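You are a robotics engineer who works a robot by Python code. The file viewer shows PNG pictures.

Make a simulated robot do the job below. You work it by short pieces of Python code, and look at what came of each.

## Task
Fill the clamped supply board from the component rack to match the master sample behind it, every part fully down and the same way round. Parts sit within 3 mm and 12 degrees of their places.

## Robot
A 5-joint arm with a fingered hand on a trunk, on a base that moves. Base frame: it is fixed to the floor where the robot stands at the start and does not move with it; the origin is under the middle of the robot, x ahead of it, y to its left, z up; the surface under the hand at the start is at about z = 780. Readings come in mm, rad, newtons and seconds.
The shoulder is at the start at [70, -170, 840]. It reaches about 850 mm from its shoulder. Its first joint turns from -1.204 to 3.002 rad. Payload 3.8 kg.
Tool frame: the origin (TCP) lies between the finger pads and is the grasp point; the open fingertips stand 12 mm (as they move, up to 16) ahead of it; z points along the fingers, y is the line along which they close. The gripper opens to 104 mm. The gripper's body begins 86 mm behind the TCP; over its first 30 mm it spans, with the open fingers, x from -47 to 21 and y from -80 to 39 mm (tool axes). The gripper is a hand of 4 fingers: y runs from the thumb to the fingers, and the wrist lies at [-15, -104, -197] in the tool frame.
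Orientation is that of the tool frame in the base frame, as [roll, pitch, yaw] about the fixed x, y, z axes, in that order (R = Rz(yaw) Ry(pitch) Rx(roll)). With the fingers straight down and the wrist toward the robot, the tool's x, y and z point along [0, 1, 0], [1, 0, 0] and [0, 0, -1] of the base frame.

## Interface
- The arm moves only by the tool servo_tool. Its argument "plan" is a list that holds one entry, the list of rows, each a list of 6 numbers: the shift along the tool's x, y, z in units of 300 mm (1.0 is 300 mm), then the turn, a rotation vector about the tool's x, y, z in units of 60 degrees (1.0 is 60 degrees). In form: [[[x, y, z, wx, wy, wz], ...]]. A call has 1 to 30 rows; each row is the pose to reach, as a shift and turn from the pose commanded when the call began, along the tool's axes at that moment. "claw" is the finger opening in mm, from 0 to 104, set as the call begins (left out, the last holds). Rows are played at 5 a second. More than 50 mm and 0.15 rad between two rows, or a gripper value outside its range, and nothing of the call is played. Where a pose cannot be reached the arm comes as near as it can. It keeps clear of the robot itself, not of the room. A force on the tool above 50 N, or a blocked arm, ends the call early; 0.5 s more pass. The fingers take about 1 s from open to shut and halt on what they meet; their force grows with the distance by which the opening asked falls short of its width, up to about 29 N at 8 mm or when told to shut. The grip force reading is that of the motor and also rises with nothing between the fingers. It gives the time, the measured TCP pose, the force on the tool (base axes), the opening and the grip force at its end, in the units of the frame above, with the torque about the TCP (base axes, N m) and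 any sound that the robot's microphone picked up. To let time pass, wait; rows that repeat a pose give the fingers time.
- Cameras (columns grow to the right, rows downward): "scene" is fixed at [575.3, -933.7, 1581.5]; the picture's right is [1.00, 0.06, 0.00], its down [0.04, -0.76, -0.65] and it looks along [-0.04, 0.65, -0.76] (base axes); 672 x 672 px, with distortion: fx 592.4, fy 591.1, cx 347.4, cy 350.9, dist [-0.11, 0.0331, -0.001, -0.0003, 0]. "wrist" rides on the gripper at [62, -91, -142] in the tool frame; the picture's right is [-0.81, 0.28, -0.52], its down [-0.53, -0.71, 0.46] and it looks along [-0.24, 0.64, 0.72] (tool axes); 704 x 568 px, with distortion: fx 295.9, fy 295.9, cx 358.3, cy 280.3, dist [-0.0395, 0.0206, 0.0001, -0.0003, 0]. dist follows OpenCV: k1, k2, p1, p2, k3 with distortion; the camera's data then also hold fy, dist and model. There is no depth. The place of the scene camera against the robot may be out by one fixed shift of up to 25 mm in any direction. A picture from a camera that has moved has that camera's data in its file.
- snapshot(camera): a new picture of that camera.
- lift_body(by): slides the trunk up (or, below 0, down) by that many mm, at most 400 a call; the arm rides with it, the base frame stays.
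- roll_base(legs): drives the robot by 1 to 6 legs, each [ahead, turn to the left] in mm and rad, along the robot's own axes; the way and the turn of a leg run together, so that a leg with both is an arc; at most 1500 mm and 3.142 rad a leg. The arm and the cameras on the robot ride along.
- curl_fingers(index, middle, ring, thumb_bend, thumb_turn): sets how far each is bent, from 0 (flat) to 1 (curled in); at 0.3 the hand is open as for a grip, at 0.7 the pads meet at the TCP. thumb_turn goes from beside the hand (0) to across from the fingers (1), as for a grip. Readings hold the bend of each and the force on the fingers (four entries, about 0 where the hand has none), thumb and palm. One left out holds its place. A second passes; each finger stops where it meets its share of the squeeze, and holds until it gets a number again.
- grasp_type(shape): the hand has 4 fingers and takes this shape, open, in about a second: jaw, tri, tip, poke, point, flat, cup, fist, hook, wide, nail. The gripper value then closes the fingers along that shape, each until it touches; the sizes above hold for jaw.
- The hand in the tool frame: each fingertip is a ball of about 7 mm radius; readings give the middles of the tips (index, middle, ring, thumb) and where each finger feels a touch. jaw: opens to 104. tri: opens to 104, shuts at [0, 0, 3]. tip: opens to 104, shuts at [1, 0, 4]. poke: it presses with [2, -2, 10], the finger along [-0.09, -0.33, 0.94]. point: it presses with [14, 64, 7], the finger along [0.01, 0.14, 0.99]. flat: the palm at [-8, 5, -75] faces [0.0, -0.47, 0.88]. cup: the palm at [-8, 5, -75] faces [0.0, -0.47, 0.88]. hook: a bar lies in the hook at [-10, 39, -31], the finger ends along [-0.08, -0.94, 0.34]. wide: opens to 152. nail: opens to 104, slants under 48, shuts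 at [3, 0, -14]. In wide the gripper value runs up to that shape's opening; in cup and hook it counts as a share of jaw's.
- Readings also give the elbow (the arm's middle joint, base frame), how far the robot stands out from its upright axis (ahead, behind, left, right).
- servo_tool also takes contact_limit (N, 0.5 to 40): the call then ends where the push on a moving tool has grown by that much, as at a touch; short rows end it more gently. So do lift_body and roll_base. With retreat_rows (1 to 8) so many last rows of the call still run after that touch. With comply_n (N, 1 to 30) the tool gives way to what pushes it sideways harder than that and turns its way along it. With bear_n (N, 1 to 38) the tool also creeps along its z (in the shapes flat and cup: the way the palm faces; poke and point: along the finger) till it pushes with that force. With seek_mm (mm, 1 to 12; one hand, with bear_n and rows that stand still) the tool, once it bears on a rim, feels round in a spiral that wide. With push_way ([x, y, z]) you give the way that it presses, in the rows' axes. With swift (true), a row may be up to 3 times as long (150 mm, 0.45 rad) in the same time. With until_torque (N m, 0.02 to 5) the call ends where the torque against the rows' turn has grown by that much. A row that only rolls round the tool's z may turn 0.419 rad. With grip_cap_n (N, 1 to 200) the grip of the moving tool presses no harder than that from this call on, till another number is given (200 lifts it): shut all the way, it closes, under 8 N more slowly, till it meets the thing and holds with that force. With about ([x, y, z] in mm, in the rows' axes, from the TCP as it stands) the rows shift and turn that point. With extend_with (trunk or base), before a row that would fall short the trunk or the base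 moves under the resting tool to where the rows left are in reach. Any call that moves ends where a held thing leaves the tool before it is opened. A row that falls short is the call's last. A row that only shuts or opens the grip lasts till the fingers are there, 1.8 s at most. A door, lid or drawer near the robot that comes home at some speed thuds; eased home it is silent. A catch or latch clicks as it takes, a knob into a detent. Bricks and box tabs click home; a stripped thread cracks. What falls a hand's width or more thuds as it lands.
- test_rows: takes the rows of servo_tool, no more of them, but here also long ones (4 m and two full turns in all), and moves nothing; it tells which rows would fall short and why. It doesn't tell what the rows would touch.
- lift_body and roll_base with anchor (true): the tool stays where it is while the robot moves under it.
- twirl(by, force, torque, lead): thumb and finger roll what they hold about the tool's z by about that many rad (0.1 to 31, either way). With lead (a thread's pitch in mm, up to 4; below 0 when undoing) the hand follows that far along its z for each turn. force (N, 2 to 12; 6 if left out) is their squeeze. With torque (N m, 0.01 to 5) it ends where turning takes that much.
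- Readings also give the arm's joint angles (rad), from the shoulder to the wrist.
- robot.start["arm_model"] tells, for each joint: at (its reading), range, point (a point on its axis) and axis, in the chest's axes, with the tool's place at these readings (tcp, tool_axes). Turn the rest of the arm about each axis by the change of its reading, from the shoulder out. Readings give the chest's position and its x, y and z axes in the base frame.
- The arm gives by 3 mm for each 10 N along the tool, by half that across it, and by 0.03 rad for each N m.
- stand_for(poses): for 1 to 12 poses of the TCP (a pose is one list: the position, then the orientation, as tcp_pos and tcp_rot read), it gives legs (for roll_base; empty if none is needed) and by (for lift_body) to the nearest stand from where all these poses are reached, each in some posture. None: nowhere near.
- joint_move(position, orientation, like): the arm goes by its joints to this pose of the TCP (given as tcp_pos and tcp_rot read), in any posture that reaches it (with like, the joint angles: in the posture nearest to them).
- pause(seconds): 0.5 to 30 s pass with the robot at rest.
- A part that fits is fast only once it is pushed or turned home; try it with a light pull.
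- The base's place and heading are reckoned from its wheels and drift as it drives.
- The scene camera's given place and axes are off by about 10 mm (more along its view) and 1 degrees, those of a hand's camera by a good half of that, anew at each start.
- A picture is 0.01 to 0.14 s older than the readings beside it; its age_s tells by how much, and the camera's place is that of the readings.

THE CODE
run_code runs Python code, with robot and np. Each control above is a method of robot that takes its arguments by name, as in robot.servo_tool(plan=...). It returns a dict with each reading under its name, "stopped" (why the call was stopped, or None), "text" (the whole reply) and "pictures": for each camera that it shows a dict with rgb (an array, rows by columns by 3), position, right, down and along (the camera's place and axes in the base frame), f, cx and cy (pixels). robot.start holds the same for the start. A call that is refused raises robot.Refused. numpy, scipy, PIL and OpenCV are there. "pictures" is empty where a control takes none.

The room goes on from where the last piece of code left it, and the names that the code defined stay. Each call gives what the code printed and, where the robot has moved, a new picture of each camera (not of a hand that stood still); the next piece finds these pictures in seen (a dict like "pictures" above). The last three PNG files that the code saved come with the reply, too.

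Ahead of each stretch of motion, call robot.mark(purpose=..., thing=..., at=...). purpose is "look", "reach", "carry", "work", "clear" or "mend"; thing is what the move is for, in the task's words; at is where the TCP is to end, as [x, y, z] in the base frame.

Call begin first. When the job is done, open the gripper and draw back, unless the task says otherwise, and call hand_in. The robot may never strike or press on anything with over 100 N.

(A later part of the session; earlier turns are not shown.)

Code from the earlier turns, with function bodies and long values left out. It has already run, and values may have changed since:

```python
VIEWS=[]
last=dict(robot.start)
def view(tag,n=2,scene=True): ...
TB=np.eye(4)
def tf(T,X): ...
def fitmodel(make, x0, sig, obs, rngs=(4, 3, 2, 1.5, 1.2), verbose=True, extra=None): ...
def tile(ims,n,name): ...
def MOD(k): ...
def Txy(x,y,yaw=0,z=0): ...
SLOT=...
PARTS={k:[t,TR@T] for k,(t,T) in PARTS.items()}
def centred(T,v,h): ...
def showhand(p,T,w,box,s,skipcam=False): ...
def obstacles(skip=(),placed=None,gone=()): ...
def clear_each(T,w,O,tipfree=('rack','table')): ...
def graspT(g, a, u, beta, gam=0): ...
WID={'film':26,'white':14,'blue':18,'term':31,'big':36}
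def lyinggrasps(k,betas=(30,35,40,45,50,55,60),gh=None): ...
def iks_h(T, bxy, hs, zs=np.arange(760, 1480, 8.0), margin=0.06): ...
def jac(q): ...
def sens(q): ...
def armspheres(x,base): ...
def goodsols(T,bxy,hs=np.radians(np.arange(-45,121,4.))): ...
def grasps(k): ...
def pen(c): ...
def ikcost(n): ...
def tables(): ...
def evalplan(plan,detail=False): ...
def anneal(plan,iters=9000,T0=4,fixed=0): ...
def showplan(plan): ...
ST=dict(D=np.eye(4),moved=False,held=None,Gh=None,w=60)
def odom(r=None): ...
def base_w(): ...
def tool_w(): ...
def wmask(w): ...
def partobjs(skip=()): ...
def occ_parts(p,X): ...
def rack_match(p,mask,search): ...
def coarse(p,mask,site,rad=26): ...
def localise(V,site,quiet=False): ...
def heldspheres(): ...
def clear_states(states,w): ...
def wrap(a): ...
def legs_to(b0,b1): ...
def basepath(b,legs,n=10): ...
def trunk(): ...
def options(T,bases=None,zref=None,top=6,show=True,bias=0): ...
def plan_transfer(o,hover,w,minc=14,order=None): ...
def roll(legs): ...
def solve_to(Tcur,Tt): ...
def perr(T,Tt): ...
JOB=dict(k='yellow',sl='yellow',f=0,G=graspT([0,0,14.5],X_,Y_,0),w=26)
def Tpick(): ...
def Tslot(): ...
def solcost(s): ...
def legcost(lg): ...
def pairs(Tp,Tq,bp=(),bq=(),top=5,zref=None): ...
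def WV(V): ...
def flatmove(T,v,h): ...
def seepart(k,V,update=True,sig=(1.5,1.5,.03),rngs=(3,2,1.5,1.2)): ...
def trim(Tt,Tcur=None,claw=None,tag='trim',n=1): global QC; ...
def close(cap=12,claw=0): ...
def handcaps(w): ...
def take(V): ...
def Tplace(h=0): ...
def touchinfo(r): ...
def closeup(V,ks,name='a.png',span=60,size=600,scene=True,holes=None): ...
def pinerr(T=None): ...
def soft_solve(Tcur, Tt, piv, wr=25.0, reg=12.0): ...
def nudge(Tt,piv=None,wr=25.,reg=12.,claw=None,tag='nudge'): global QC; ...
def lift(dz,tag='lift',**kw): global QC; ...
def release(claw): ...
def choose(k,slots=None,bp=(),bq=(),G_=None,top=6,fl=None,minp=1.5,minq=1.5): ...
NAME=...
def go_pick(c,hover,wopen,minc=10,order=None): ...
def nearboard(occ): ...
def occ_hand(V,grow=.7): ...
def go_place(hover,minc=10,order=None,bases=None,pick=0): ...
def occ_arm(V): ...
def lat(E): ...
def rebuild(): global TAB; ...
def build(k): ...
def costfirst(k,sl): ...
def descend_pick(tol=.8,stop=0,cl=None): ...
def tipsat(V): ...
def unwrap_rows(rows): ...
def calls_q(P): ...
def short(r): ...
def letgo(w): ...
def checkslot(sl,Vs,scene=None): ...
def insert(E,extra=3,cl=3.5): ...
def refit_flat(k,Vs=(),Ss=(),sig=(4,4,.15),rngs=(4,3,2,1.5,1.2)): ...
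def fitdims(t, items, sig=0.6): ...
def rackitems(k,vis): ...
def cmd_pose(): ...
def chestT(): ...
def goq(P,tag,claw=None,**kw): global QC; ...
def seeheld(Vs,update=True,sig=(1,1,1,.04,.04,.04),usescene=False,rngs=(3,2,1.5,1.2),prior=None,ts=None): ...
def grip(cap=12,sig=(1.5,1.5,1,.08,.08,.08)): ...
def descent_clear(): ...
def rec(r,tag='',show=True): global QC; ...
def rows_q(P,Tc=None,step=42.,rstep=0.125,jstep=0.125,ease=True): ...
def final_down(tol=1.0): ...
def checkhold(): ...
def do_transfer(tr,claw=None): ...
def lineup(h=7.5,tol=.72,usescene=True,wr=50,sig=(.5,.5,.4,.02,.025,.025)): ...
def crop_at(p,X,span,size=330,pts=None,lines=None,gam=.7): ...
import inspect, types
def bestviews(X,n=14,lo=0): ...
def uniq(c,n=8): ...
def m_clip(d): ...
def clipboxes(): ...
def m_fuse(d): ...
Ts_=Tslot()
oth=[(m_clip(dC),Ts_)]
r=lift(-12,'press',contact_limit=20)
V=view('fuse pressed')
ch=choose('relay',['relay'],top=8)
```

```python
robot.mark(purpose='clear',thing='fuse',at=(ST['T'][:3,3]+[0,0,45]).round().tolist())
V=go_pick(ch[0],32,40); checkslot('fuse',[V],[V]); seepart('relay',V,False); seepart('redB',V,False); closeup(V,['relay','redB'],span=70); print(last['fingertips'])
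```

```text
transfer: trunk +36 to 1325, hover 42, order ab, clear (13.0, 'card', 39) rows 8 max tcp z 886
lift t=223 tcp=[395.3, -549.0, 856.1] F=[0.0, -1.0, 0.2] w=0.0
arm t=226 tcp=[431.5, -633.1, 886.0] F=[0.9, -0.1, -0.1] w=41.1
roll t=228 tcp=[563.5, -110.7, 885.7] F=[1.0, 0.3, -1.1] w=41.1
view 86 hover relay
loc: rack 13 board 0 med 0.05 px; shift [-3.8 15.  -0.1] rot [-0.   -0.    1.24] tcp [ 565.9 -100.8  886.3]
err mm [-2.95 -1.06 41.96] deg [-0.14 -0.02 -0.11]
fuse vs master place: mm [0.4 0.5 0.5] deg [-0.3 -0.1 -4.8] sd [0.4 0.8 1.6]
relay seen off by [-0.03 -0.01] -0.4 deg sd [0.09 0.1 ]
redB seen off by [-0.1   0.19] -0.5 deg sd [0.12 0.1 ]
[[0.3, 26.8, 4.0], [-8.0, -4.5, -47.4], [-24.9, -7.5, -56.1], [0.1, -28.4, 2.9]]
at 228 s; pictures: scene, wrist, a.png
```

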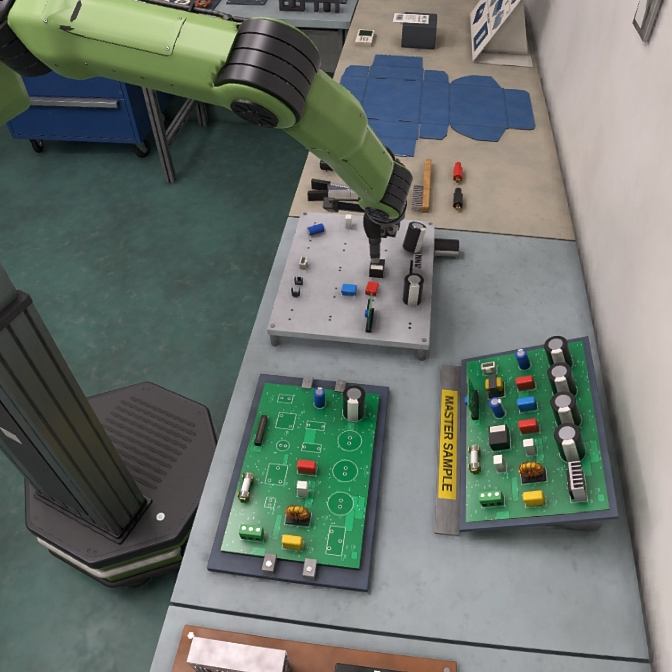

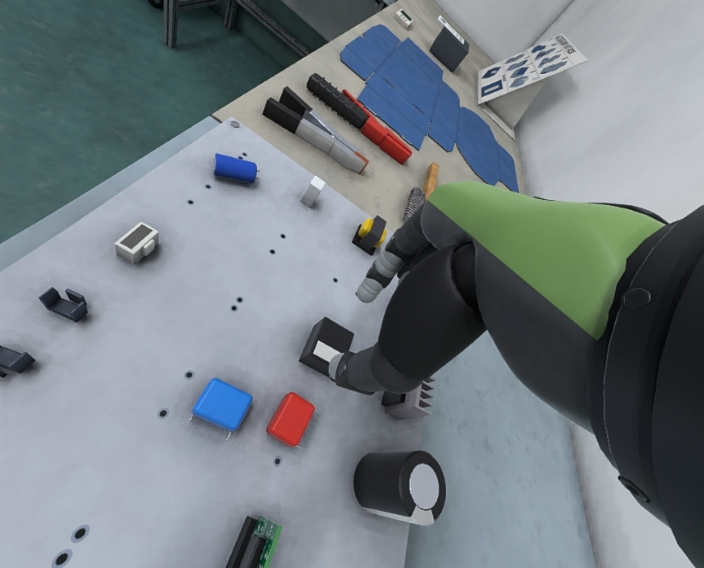

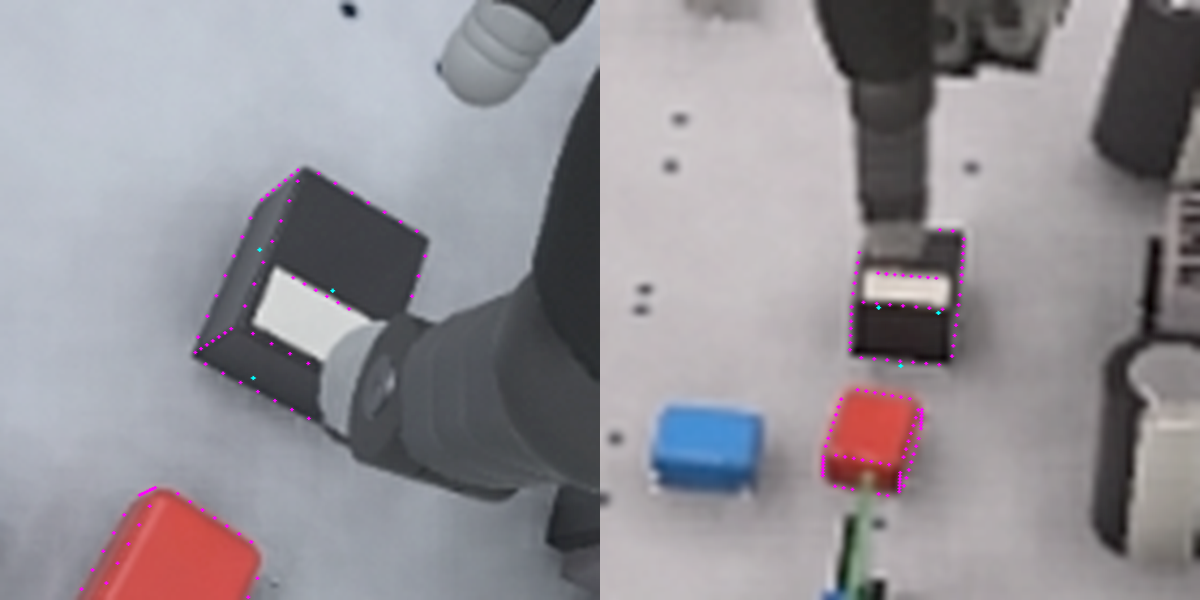

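```python
V=descend_pick(stop=0,cl=3)
e=V['T'][:3,3]-Tpick()[:3,3]
if np.abs(e).max()<2 and not last['stopped']: V=grip(14)
closeup(V,['relay'],span=60)
```

```text
nudge dq [2.9, 4.2, -10.1, 11.9, 3.3] got [2.0, 7.0, -6.0, 3.0, 7.0] dz -44.4 F [-0.5, -0.4, -0.2] 
down t=232 tcp=[565.4, -110.1, 844.9] F=[-0.1, 0.5, 0.3] w=41.1
view 87 at relay
loc: rack 10 board 0 med 0.06 px; shift [0.4 0.5 0.1] rot [-0.02  0.01 -0.03] tcp [569.  -98.9 845.1]
err mm [0.16 0.83 0.8 ] deg [-0.15 -0.04 -0.2 ]
   tips in part frame [[-0.2, -27.8, 14.7], [-0.2, 27.4, 16.0]] above rack [14.7 16. ] ff [0.1, 0.1, 0.0, 0.0, 0.0, 0.0]
close t=234 tcp=[565.3, -110.1, 844.9] F=[-1.0, 0.5, 1.3] w=29.5 EX {'mean force': [0.03, 0.01, 0.0]}
   tips [-0.2, 20.0, 3.4] [-0.6, -21.5, 3.2] ff [13.0, 0.0, 0.1, 0.0, 13.0, 0.0] bend [0.6, 0.97, 0.99, 0.59, 1.0]
view 88 grip relay
   n [47, 22] med px 0.14 inl 0.94
   in hand moved [ 0.4   0.65 -0.49] [ 0.9 -1.2  0.4] sd [0.17 0.3  0.44] [0.7 0.5 0.3] gap [0.08 0.94]
   tips in part frame [[-0.9, -20.4, 15.2], [-1.4, 21.1, 14.8]] above rack [15.4 15.7] ff [13.0, 0.0, 0.1, 0.0, 13.0, 0.0]
at 234 s; pictures: scene, wrist, a.png
```

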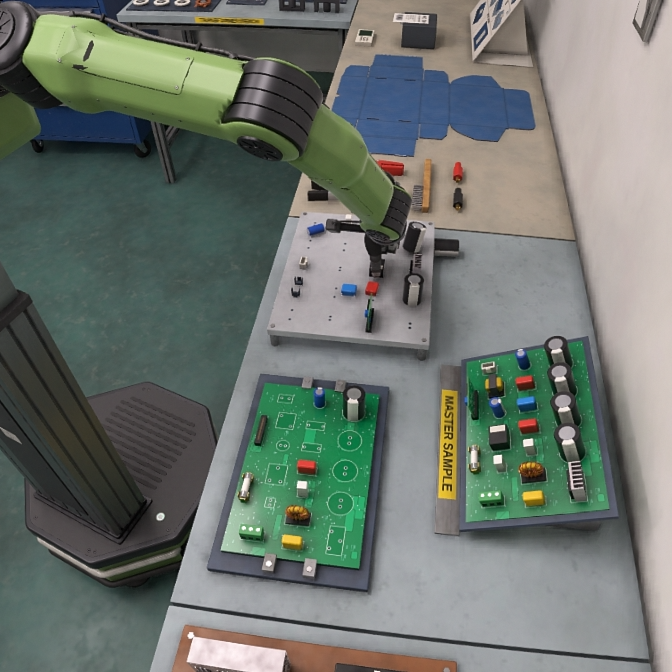

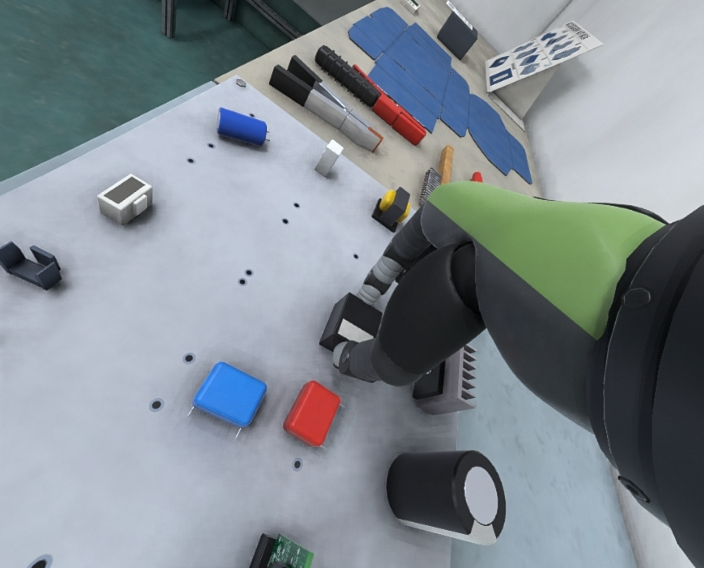

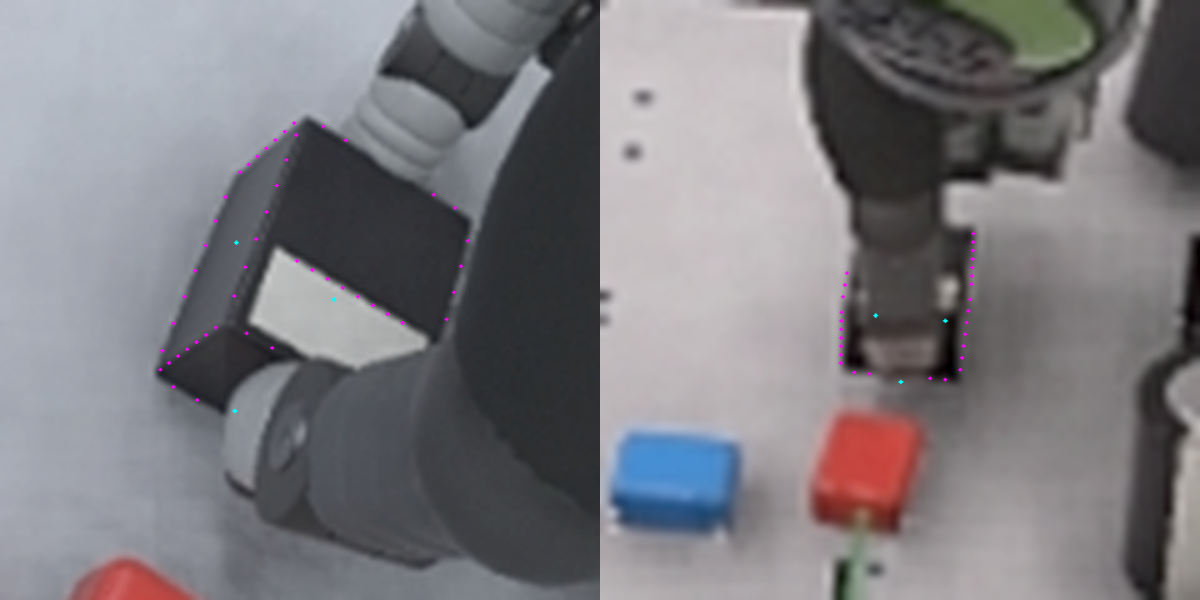

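```python
V=go_place(26); seeheld([V],True,usescene=True,sig=(1.5,1.5,1.5,.08,.08,.08)); E=pinerr(); closeup(V,['relay'],span=70,holes=True)
```

```text
0 c8.9 base [ -59. -230.] h27 q [-0.1   0.58  1.49 -1.7   2.07] z1372 dq0.082 dz22 [[0.0, -0.73]]
1 c9.5 base [ -59. -230.] h24 q [-0.07  0.6   1.64 -1.85  2.  ] z1323 dq0.083 dz25 [[0.0, -0.78]]
transfer: trunk +126 to 1408, hover 36, order ba, clear (16.2, 'whiteL', 37) rows 21 max tcp z 971
lift t=236 tcp=[564.8, -108.7, 970.0] F=[0.5, 0.1, -0.6] w=29.1
roll t=239 tcp=[492.2, -548.6, 969.6] F=[0.3, 0.2, -0.4] w=27.1
arm t=243 tcp=[426.9, -524.2, 853.1] F=[0.2, 0.1, -0.7] w=27.0
view 89 hover slot relay
loc: rack 0 board 145 med 0.10 px; shift [-4.7 -9.4  0.6] rot [-0.03 -0.11 -0.87] tcp [ 433.9 -525.7  854. ]
   n [47, 32] med px 0.12 inl 0.96
   in hand moved [-0.62  0.19  0.28] [-0.9 -0.  -0.7] sd [0.13 0.22 0.33] [0.7 0.5 0.3] gap [-0.11  1.13]
   pins off (slot frame) [[-4.0, -1.77, 34.93], [-3.56, -1.92, 35.33], [-3.57, -1.6, 35.28]] tilt/yaw [-1.   0.2  1.1]
at 243 s; pictures: scene, wrist, a.png
```

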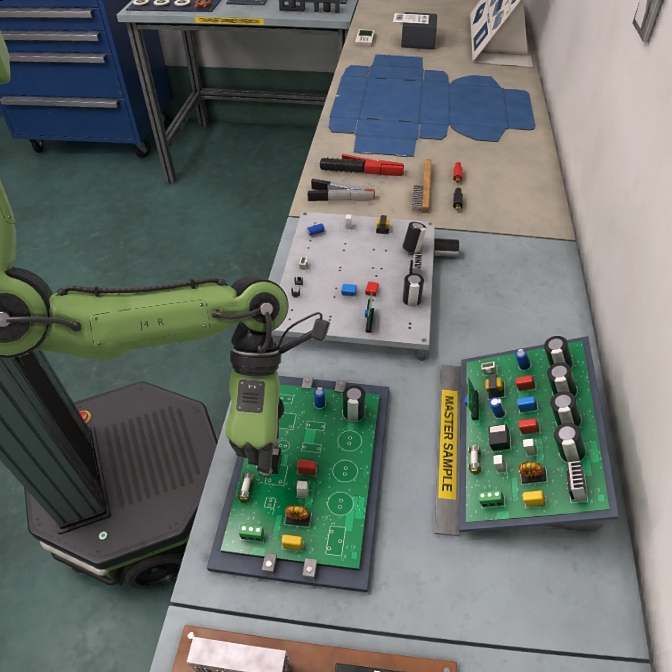

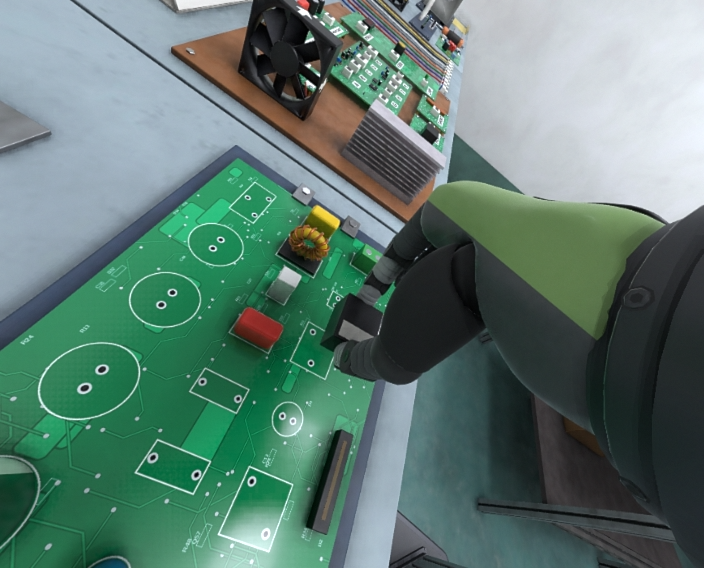

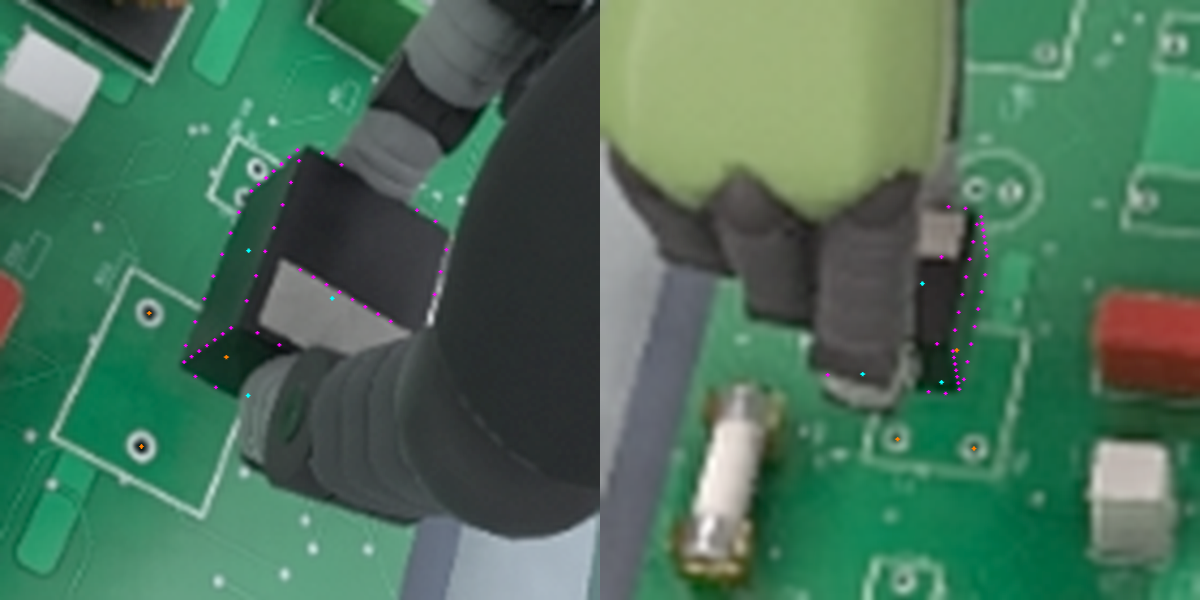

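```python
JOB['ts']=2
V,E=lineup()
if lat(E)<.8: V,E=insert(E,cl=3.5)
closeup(V,['relay'],span=60,holes=True)
```

```text
descent clearance {}
nudge dq [17.7, -8.0, -29.8, 13.5, 10.4] got [19.0, -7.0, -35.0, 19.0, 10.0] dz -23.3 F [-0.4, -0.2, -0.6] 
down t=246 tcp=[431.7, -524.2, 825.6] F=[-0.2, 0.1, 0.3] w=27.7
view 90 over relay
loc: rack 0 board 126 med 0.12 px; shift [0.2 0.5 0.1] rot [ 0.   -0.04 -0.04] tcp [ 438.5 -525.4  826.2]
   n [42, 29] med px 0.21 inl 0.94
   in hand moved [-0.2   0.87 -0.33] [1.1 0.  1.4] sd [0.13 0.21 0.29] [0.7 0.6 0.4] gap [0.33 0.7 ]
   pins off (slot frame) [[1.06, -1.43, 7.86], [0.55, -1.23, 7.56], [0.54, -1.61, 7.63]] tilt/yaw [ 0.7 -0.3 -1.3]
nudge dq [-1.2, -2.0, 2.3, 0.7, -4.3] got [-2.0, -2.0, 3.0, -2.0, 2.0] dz 0.3 F [0.6, 0.3, 0.3] 
view 91 over relay
   pins off (slot frame) [[0.32, 0.22, 7.44], [-0.19, 0.41, 7.08], [-0.2, 0.04, 7.15]] tilt/yaw [ 0.8 -0.2 -1.3]
insert t=247 tcp=[431.0, -523.3, 818.6] F=[0.0, -0.6, 0.7] w=26.9 STOPPED: the force on the tool changed by as much as was asked; the commanded p
view 92 in relay
   pins off (slot frame) [[0.76, 0.1, 0.52], [0.26, 0.29, 0.24], [0.25, -0.08, 0.31]] tilt/yaw [ 0.6 -0.3 -1.3]
   n [39, 23] med px 0.14 inl 0.89
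   in hand moved [-0.16 -0.67 -0.28] [ 0.4 -0.8 -0.6] sd [0.19 0.32 0.45] [0.7 0.8 0.5] gap [ 1.01 -0.48]
at 247 s; pictures: scene, wrist, a.png
```

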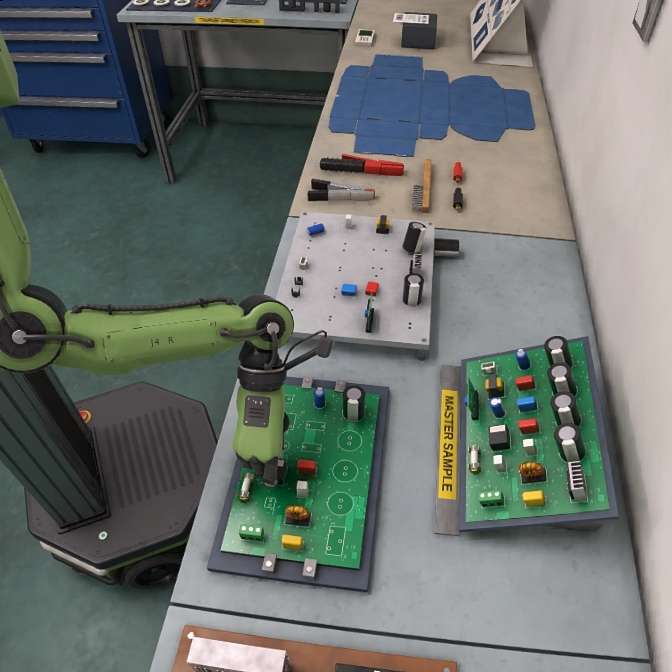

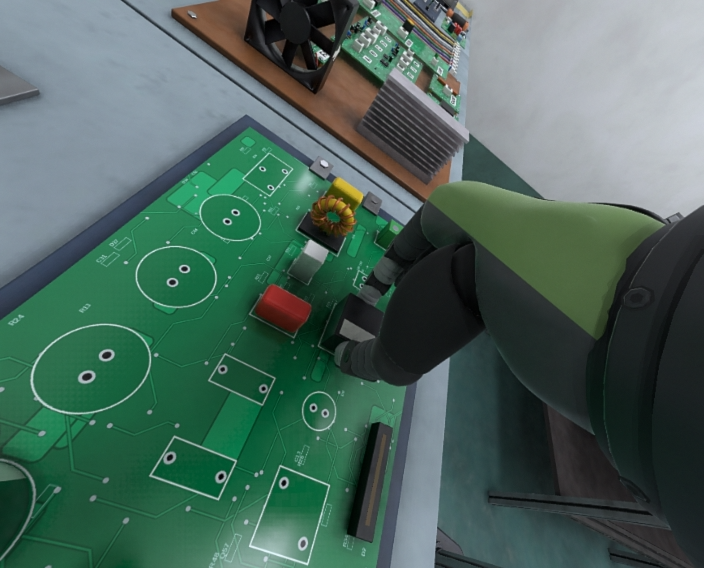

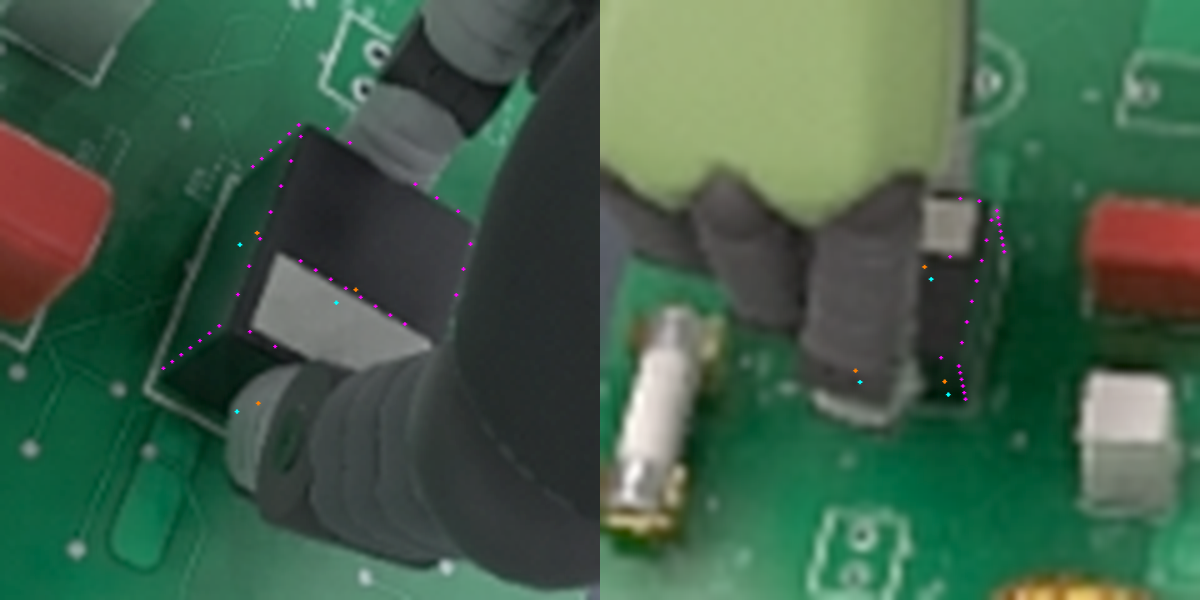

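```python
V=letgo(39)
def LG(k,betas,gh=None): return [(('L',)+n,G,WID[PARTS[k][0]]) for n,G in lyinggrasps(k,betas,gh)]
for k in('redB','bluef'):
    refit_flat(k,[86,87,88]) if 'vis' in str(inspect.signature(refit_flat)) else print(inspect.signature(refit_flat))
```

```text
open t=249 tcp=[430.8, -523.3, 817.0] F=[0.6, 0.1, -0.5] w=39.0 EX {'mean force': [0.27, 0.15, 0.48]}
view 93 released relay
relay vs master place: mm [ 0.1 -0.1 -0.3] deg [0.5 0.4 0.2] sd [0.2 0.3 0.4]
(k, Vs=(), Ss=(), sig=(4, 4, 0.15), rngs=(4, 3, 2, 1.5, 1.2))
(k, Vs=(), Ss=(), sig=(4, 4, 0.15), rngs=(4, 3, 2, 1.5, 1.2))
at 249 s; pictures: scene, wrist
```

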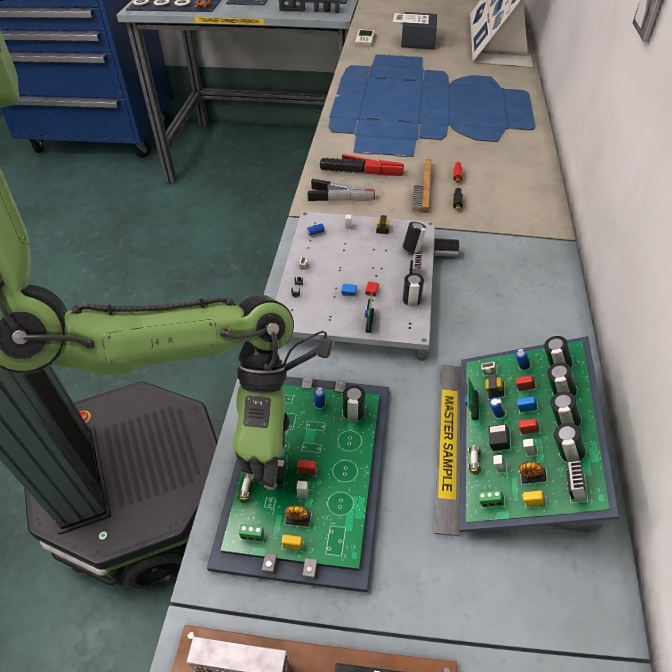

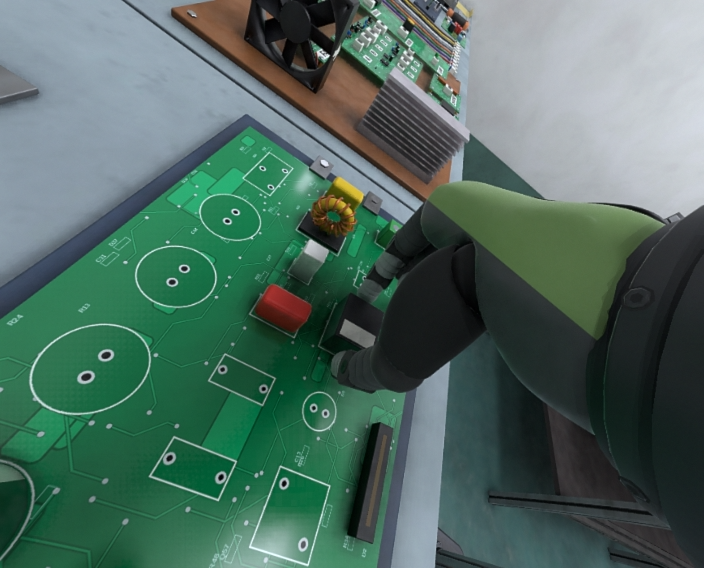

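```python
for k in('redB','bluef'): refit_flat(k,[VIEWS[i] for i in(86,87,88)],[VIEWS[93]],sig=(1,1,.03),rngs=(2,1.5,1.2))
print('redB first'); chr_=choose('redB',['red1'],G_=LG('redB',(35,40,45)) ,top=4)
print('bluef first'); chb=choose('bluef',['bluef'],G_=LG('bluef',(35,40,45),14.5),top=4,minp=-5,minq=-5)
keep=PARTS['redB'][1]; PARTS['redB'][1]=TB@SLOT['red1'][1]
print('bluef second'); choose('bluef',['bluef'],G_=LG('bluef',(35,40,45),14.5),top=4,minp=-5,minq=-5); PARTS['redB'][1]=keep
keep=PARTS['bluef'][1]; PARTS['bluef'][1]=TB@SLOT['bluef'][1]
print('redB second'); choose('redB',['red1'],G_=LG('redB',(35,40,45),14.5),top=4,minp=-5,minq=-5); PARTS['bluef'][1]=keep
print([ (v['tag'],v['r']['finger forces']) for v in VIEWS[55:65]])
```

```text
redB moved [-0.   -0.25] -0.4 deg sd [0.06 0.05]
bluef moved [-0.16 -0.12] 0.3 deg sd [0.05 0.05]
redB first
0 c16.0 ('L', -1, 45) red1 f180 clr rack 8.3 / pcb 9.6 | [ -61. -232.] h48 [-0.66  1.85  2.23 -0.83  0.94] z1112 -> [ -61. -232.] h15 [-0.63  1.62  1.87  0.05  2.4 ] z1113
1 c17.5 ('L', -1, 40) red1 f180 clr rack 7.4 / pcb 13.6 | [ -61. -232.] h45 [-0.63  2.04  2.3  -0.91  1.05] z1066 -> [ -61. -232.] h12 [-0.62  1.82  1.95 -0.03  2.51] z1079
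2 c18.4 ('L', -1, 35) red1 f180 clr rack 6.5 / pcb 16.1 | [ -61. -232.] h45 [-0.21  0.63  2.02 -0.79 -0.46] z1217 -> [ -61. -232.] h24 [-0.74  1.41  1.78 -0.07  2.15] z1218
bluef first
0 c35.0 ('L', -1, 45) bluef f0 clr redB -3.7 / bigB 4.6 | [ -61. -232.] h81 [-0.27  0.76  1.46 -1.8   1.18] z1350 -> [ -61. -232.] h42 [ 0.65  0.58  0.19 -1.81 -2.67] z1331
1 c39.7 ('L', -1, 35) bluef f180 clr redB -4.8 / redA 1.1 | [ -61. -232.] h90 [-0.27  0.72  1.16 -1.73  1.17] z1384 -> [ -61. -232.] h39 [-0.67  0.93  1.14  0.35  1.85] z1368
2 c50.3 ('L', -1, 40) bluef f180 clr redB -4.1 / redA -2.1 | [ -61. -232.] h87 [-0.28  0.73  1.24 -1.72  1.2 ] z1384 -> [ -61. -232.] h42 [-0.6   0.86  0.93  0.56  1.85] z1382
3 c58.7 ('L', -1, 45) bluef f180 clr redB -3.7 / redA -4.4 | [ -61. -232.] h84 [-0.28  0.73  1.33 -1.7   1.22] z1383 -> [ -61. -232.] h42 [-0.57  0.85  0.85  0.68  1.9 ] z1372
bluef second
0 c21.1 ('L', -1, 35) bluef f180 clr rack 6.5 / redA 1.1 | [ -61. -232.] h90 [-0.27  0.72  1.16 -1.73  1.17] z1384 -> [ -61. -232.] h39 [-0.67  0.93  1.14  0.35  1.85] z1368
1 c33.2 ('L', -1, 40) bluef f180 clr rack 7.4 / redA -2.1 | [ -61. -232.] h87 [-0.28  0.73  1.24 -1.72  1.2 ] z1384 -> [ -61. -232.] h42 [-0.6   0.86  0.93  0.56  1.85] z1382
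2 c42.6 ('L', -1, 45) bluef f180 clr rack 8.3 / redA -4.4 | [ -61. -232.] h84 [-0.28  0.73  1.33 -1.7   1.22] z1383 -> [ -61. -232.] h42 [-0.57  0.85  0.85  0.68  1.9 ] z1372
3 c46.9 ('L', -1, 45) bluef f0 clr rack 8.3 / redB -4.4 | [ -61. -232.] h81 [-0.27  0.76  1.46 -1.8   1.18] z1350 -> [ -61. -232.] h42 [ 0.65  0.58  0.19 -1.81 -2.67] z1331
redB second
0 c26.3 ('L', -1, 35) red1 f180 clr rack 6.5 / bluef 1.1 | [ -61. -232.] h45 [-0.21  0.64  2.03 -0.79 -0.46] z1214 -> [ -61. -232.] h24 [-0.74  1.41  1.78 -0.07  2.15] z1220
1 c33.8 ('L', 1, 40) red1 f180 clr rack 1.1 / pcb 15.1 | [ -61. -232.] h84 [-0.28  0.7   1.32 -1.81 -2.84] z1359 -> [ -61. -232.] h21 [-1.    2.28  1.14  1.67 -0.4 ] z1038
2 c37.9 ('L', -1, 40) red1 f180 clr rack 7.4 / bluef -2.1 | [ -61. -232.] h45 [-0.63  2.05  2.31 -0.92  1.05] z1065 -> [ -61. -232.] h12 [-0.62  1.82  1.95 -0.03  2.51] z1081
3 c44.0 ('L', 1, 35) red1 f180 clr rack -3.0 / pcb 15.9 | [ -61. -232.] h90 [-0.34  0.68  1.18 -1.73 -2.7 ] z1379 -> [ -61. -232.] h18 [-0.97  2.39  1.15  1.67 -0.33] z1018
[('hover redA', [0.1, 0.0, 0.1, 0.1, 0.1, 0.0]), ('at redA', [0.0, 0.1, 0.0, 0.0, 1.3, 0.0]), ('grip redA', [6.2, 0.1, 0.0, 0.0, 6.6, 0.0]), ('hover slot red2', [5.0, 0.0, 0.1, 0.0, 5.0, 0.0]), ('over red2', [5.0, 0.0, 0.0, 0.1, 5.0, 0.0]), ('over red2', [5.0, 0.0, 0.0, 0.0, 5.1, 0.0]), ('over red2', [5.1, 0.1, 0.0, 0.1, 5.1, 0.0]), ('over red2', [5.1, 0.1, 0.0, 0.0, 5.2, 0.1]), ('in red2', [5.6, 0.0, 0.0, 0.0, 5.4, 0.1]), ('released red2', [0.0, 0.0, 0.0, 0.0, 0.0, 0.0])]
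at 249 s; pictures: none, as the robot has not moved
```

```python
V=go_pick(chr_[0],34,38); checkslot('relay',[V],[V]); seepart('redB',V,False); closeup(V,['redB','bluef'],span=70)
O=obstacles(skip=['redB'])
for h in(0,10,20,30): print(h,{k:round(float(v),1) for k,v in clear_each(Txy(0,0,0,h)@Tpick(),38,O).items() if v<15})
```

```text
no transfer (-14.2, 'pcb', 1)
Traceback (most recent call last):
  File "code126", line 1, in <module>
    V=go_pick(chr_[0],34,38); checkslot('relay',[V],[V]); seepart('redB',V,False); closeup(V,['redB','bluef'],span=70)
  File "code49", line 6, in go_pick
    if abs(tr['zt']-trunk())>3: lift(tr['zt']-trunk())
           ~~^^^^^^
TypeError: 'NoneType' object is not subscriptable
at 249 s; pictures: none, as the robot has not moved
```

```python
def transfer2(o,hover,w,minc=10,order=None,up=36):
    need=trunk()+up-o['z']
    tr=plan_transfer(o,max(hover,need),w,minc,order)
    if tr is None: raise RuntimeError('no path')
    tr['down']=tr['zt']-(o['z']+hover) if tr['zt']-(o['z']+hover)>22 else 0
    return tr
def colclear(T,w,hs,skip):
    O=obstacles(skip=skip); res={}
    for h in hs:
        for k,v in clear_each(Txy(0,0,0,h)@T,w,O).items(): res[k]=min(res.get(k,99),v)
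    return res
def go_pick(c,hover,wopen,minc=10,order=None):
    JOB.clear(); JOB.update(c); JOB['wopen']=wopen
    tr=transfer2(c['o'],hover,wopen,minc,order)
    if tr['down']:
        cc=colclear(Tpick(),wopen,np.arange(hover,hover+120,10),[]); print('   column',{k:round(float(v),1) for k,v in cc.items() if v<25}); assert min(cc.values())>minc
    if abs(tr['zt']-trunk())>3: lift(tr['zt']-trunk())
    robot.mark(purpose='reach',thing=NAME[c['k']],at=Tpick()[:3,3].round().tolist())
    tr['zt']=trunk(); do_transfer(tr,claw=wopen)
    if tr['down']: lift(c['o']['z']+hover-trunk(),'lower')
    V=view('hover '+c['k']); T=localise(V,'rack'); print(perr(T,Tpick())); return V
def go_place(hover,minc=10,order=None,bases=None,pick=0,up=30):
    op=options(Tplace(),bases,top=2); o=op[pick]; w=max(0,last['gripper_width']); tr=transfer2(o,hover,w,minc,order,up)
    if tr['down']:
        cc=colclear(Tplace(),w,np.arange(hover,hover+120,10),[JOB['k']]); print('   column',{k:round(float(v),1) for k,v in cc.items() if v<25}); assert min(cc.values())>minc
    robot.mark(purpose='carry',thing=NAME[JOB['k']],at=Tplace()[:3,3].round().tolist())
    do_transfer(tr)
    if tr['down']: lift(o['z']+hover-trunk(),'lower'); checkhold()
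    V=view('hover slot '+JOB['sl']); localise(V,'board'); return V
print(trunk())
for c in chr_[:3]:
    JOB.clear(); JOB.update(c); tr=transfer2(c['o'],40,38); print(tr['down'],{k:round(float(v),1) for k,v in colclear(Tpick(),38,np.arange(40,160,10),[]).items() if v<25},{k:round(float(v),1) for k,v in colclear(Tpick(),38,np.arange(0,40,5),['redB']).items() if v<25}, sens(c['o']['q']) if 1 else '')
```

```text
1375.4
transfer: trunk +36 to 1411, hover 299, order ba, clear (11.1, 'blue2', 6) rows 24 max tcp z 1137
258.9603373074185 {'table': 20.0, 'rack': 20.0, 'card': 16.1} {'table': 20.0, 'rack': 8.6, 'rackclips': 14.0, 'card': 14.1, 'bluef': 11.8} (array([0.03, 0.1 , 0.03, 0.04, 0.1 ]), np.float64(12.484392459992447))
transfer: trunk +36 to 1411, hover 346, order ba, clear (11.0, 'blue2', 7) rows 24 max tcp z 1183
305.7102663073531 {'table': 20.0, 'rack': 20.0, 'card': 16.1} {'table': 20.0, 'rack': 7.7, 'rackclips': 14.2, 'card': 14.4, 'bluef': 10.6} (array([0.04, 0.09, 0.03, 0.04, 0.1 ]), np.float64(11.717550358772385))
transfer: trunk +36 to 1411, hover 195, order ba, clear (11.0, 'blue2', 7) rows 25 max tcp z 1032
154.64134071107492 {'table': 20.0, 'rack': 20.0, 'card': 16.2} {'table': 20.0, 'rack': 6.7, 'rackclips': 14.3, 'card': 14.7, 'bluef': 9.4} (array([0.03, 0.07, 0.1 , 0.1 , 0.07]), np.float64(34.55061295295146))
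at 249 s; pictures: none, as the robot has not moved
```

```python
transfer2.__defaults__=(10,None,46)
V=go_pick(chr_[0],38,38); checkslot('relay',[V],[V]); seepart('redB',V,False); closeup(V,['redB','bluef'],span=70)
```

```text
transfer: trunk +46 to 1421, hover 309, order ba, clear (17.1, 'bigB', 8) rows 24 max tcp z 1147
   column {'table': 20.0, 'rack': 20.0, 'card': 15.5}
lift t=250 tcp=[430.3, -523.7, 864.2] F=[0.1, 0.6, 0.1] w=40.1
roll t=252 tcp=[501.7, -330.7, 864.1] F=[0.3, 0.2, -0.3] w=40.1
arm t=257 tcp=[549.5, -155.4, 1147.1] F=[-0.1, 0.3, 0.7] w=38.3
lower t=261 tcp=[550.3, -154.5, 875.0] F=[0.2, 0.1, -0.8] w=38.3
view 94 hover redB
loc: rack 14 board 0 med 0.07 px; shift [-0.8  6.4  0.4] rot [0.06 0.01 0.5 ] tcp [ 555.  -148.5  876.2]
err mm [-1.99  3.42 38.59] deg [0.08 0.03 0.16]
relay vs master place: mm [-0.1  0.1 -0.1] deg [-0.6 -0.9  1.1] sd [0.4 0.9 1.6]
redB seen off by [0.05 0.33] 0.5 deg sd [0.16 0.11]
at 261 s; pictures: scene, wrist, a.png
```

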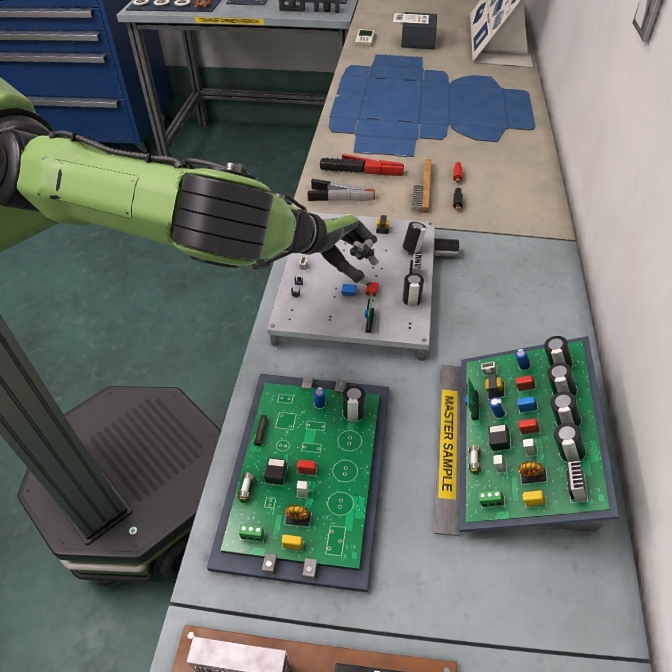

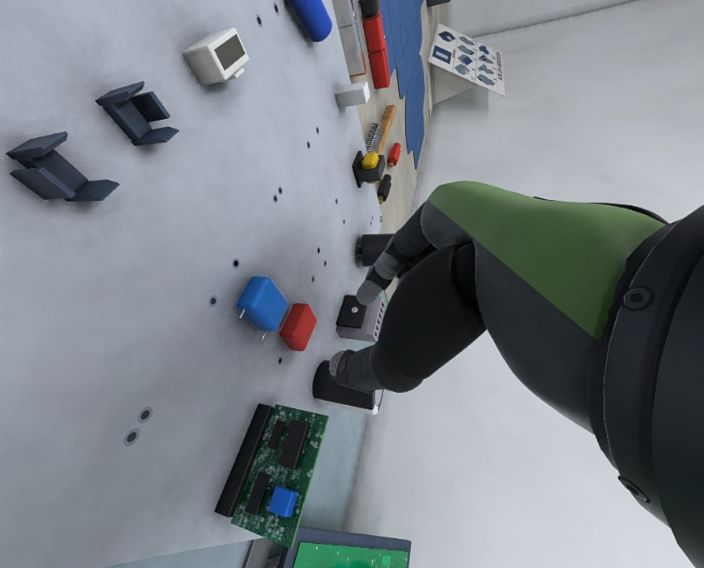

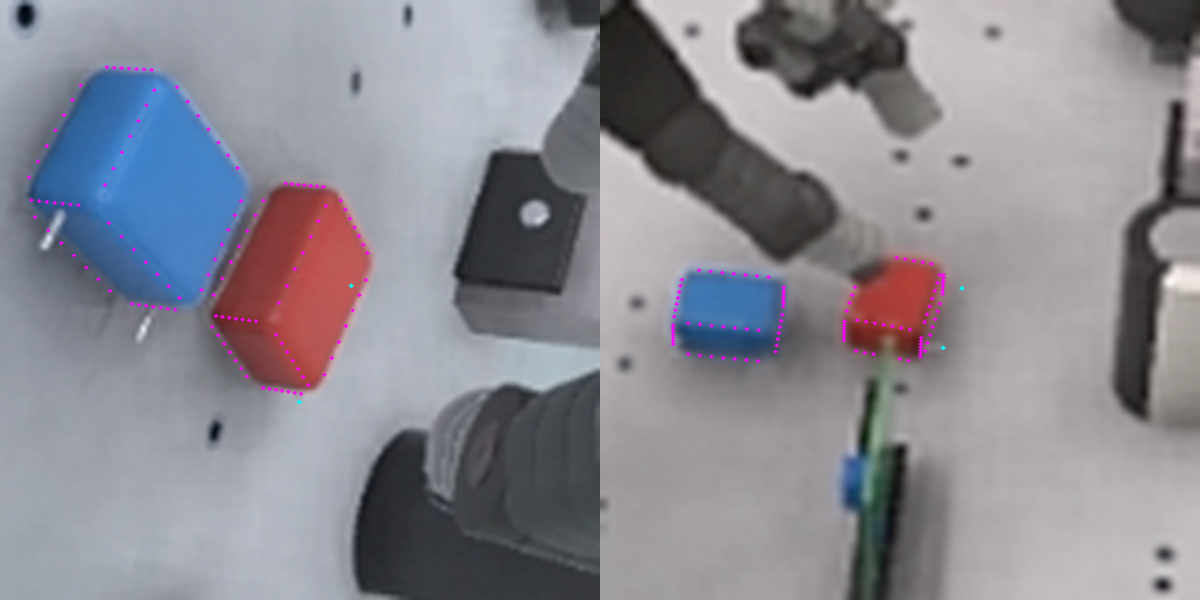

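```python
V=descend_pick(stop=0,cl=3); closeup(V,['redB'],span=60)
```

```text
nudge dq [0.7, -19.4, -8.2, 5.1, -18.8] got [5.0, -32.0, -5.0, 7.0, -31.0] dz -35.5 F [-0.2, -0.5, 0.6] 
down t=264 tcp=[551.3, -158.3, 837.0] F=[1.0, -0.2, 0.0] w=38.3
view 95 at redB
loc: rack 10 board 0 med 0.07 px; shift [ 0.  -0.   0.1] rot [ 0.07 -0.03  0.04] tcp [ 556.4 -152.4  837.4]
err mm [-0.63 -0.49 -0.18] deg [ 0.13 -0.02  0.06]
   tips in part frame [[-25.9, 2.0, 13.1], [27.3, 3.7, 14.3]] above rack [8.  9.7] ff [0.0, 0.1, 0.0, 0.1, 0.1, 0.0]
at 264 s; pictures: scene, wrist, a.png
```

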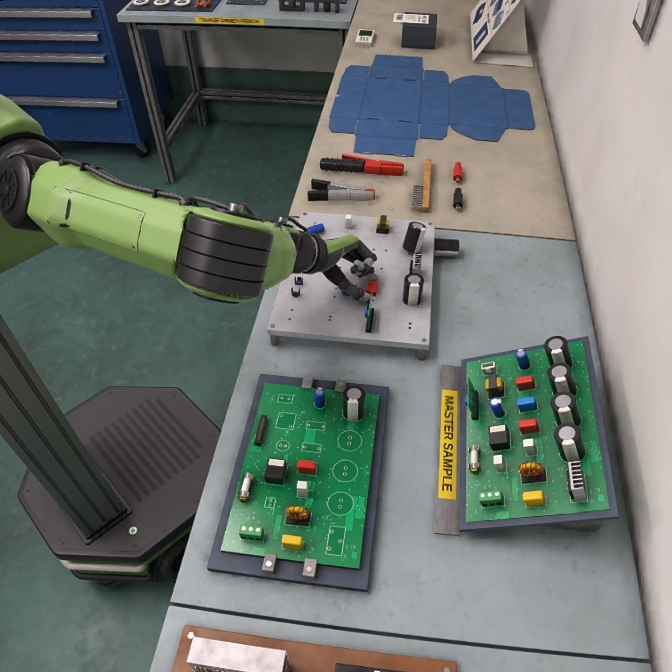

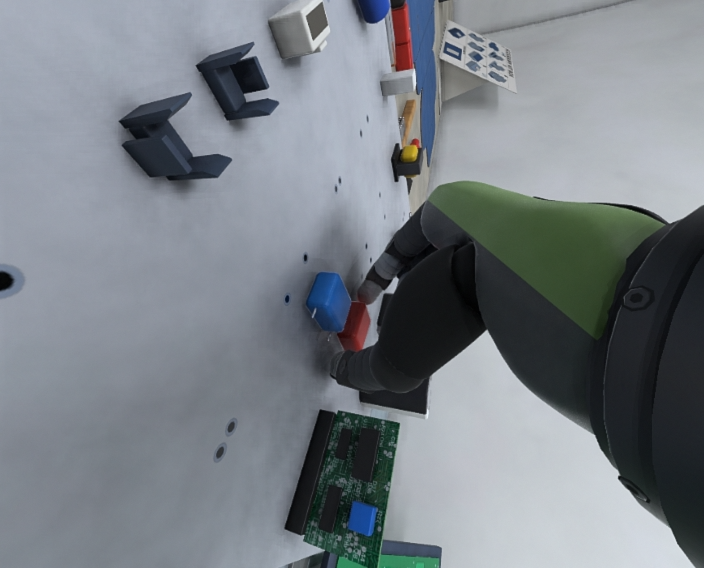

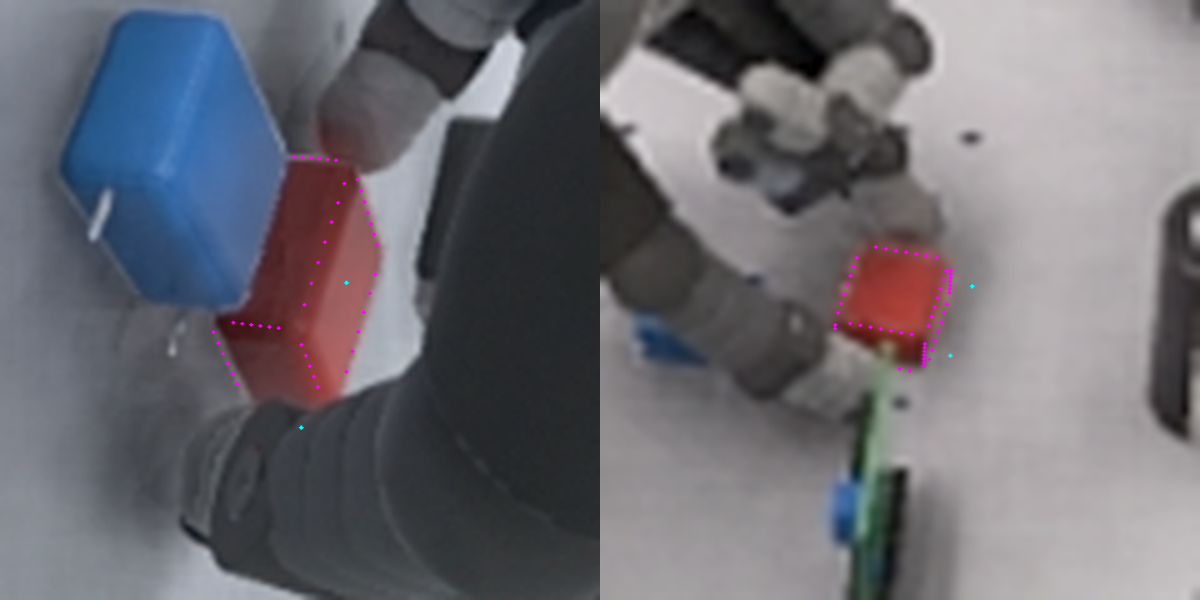

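```python
V=grip(12); closeup(V,['redB'],span=60); print(last['touch'])
```

```text
close t=265 tcp=[551.3, -158.4, 837.0] F=[-0.8, 0.0, -0.5] w=23.9 EX {'mean force': [0.05, -0.16, 0.52]}
   tips [1.2, 17.3, 4.1] [-0.5, -20.2, 2.2] ff [11.1, 0.0, 0.0, 0.0, 11.0, 0.0] bend [0.62, 0.97, 0.99, 0.6, 1.0]
view 96 grip redB
   n [24, 23] med px 0.32 inl 0.87
   in hand moved [-0.65 -2.71 -1.27] [-0.2  3.4 -2.2] sd [0.23 0.3  0.4 ] [1.6 1.  1.7] gap [1.93 0.4 ]
   tips in part frame [[-19.6, 0.7, 12.5], [18.0, 2.2, 13.9]] above rack [ 7.5 10. ] ff [11.1, 0.0, 0.0, 0.0, 11.0, 0.0]
[[0.3, 13.3, 3.9], None, None, [-0.2, -15.6, 1.0]]
at 265 s; pictures: scene, wrist, a.png
```

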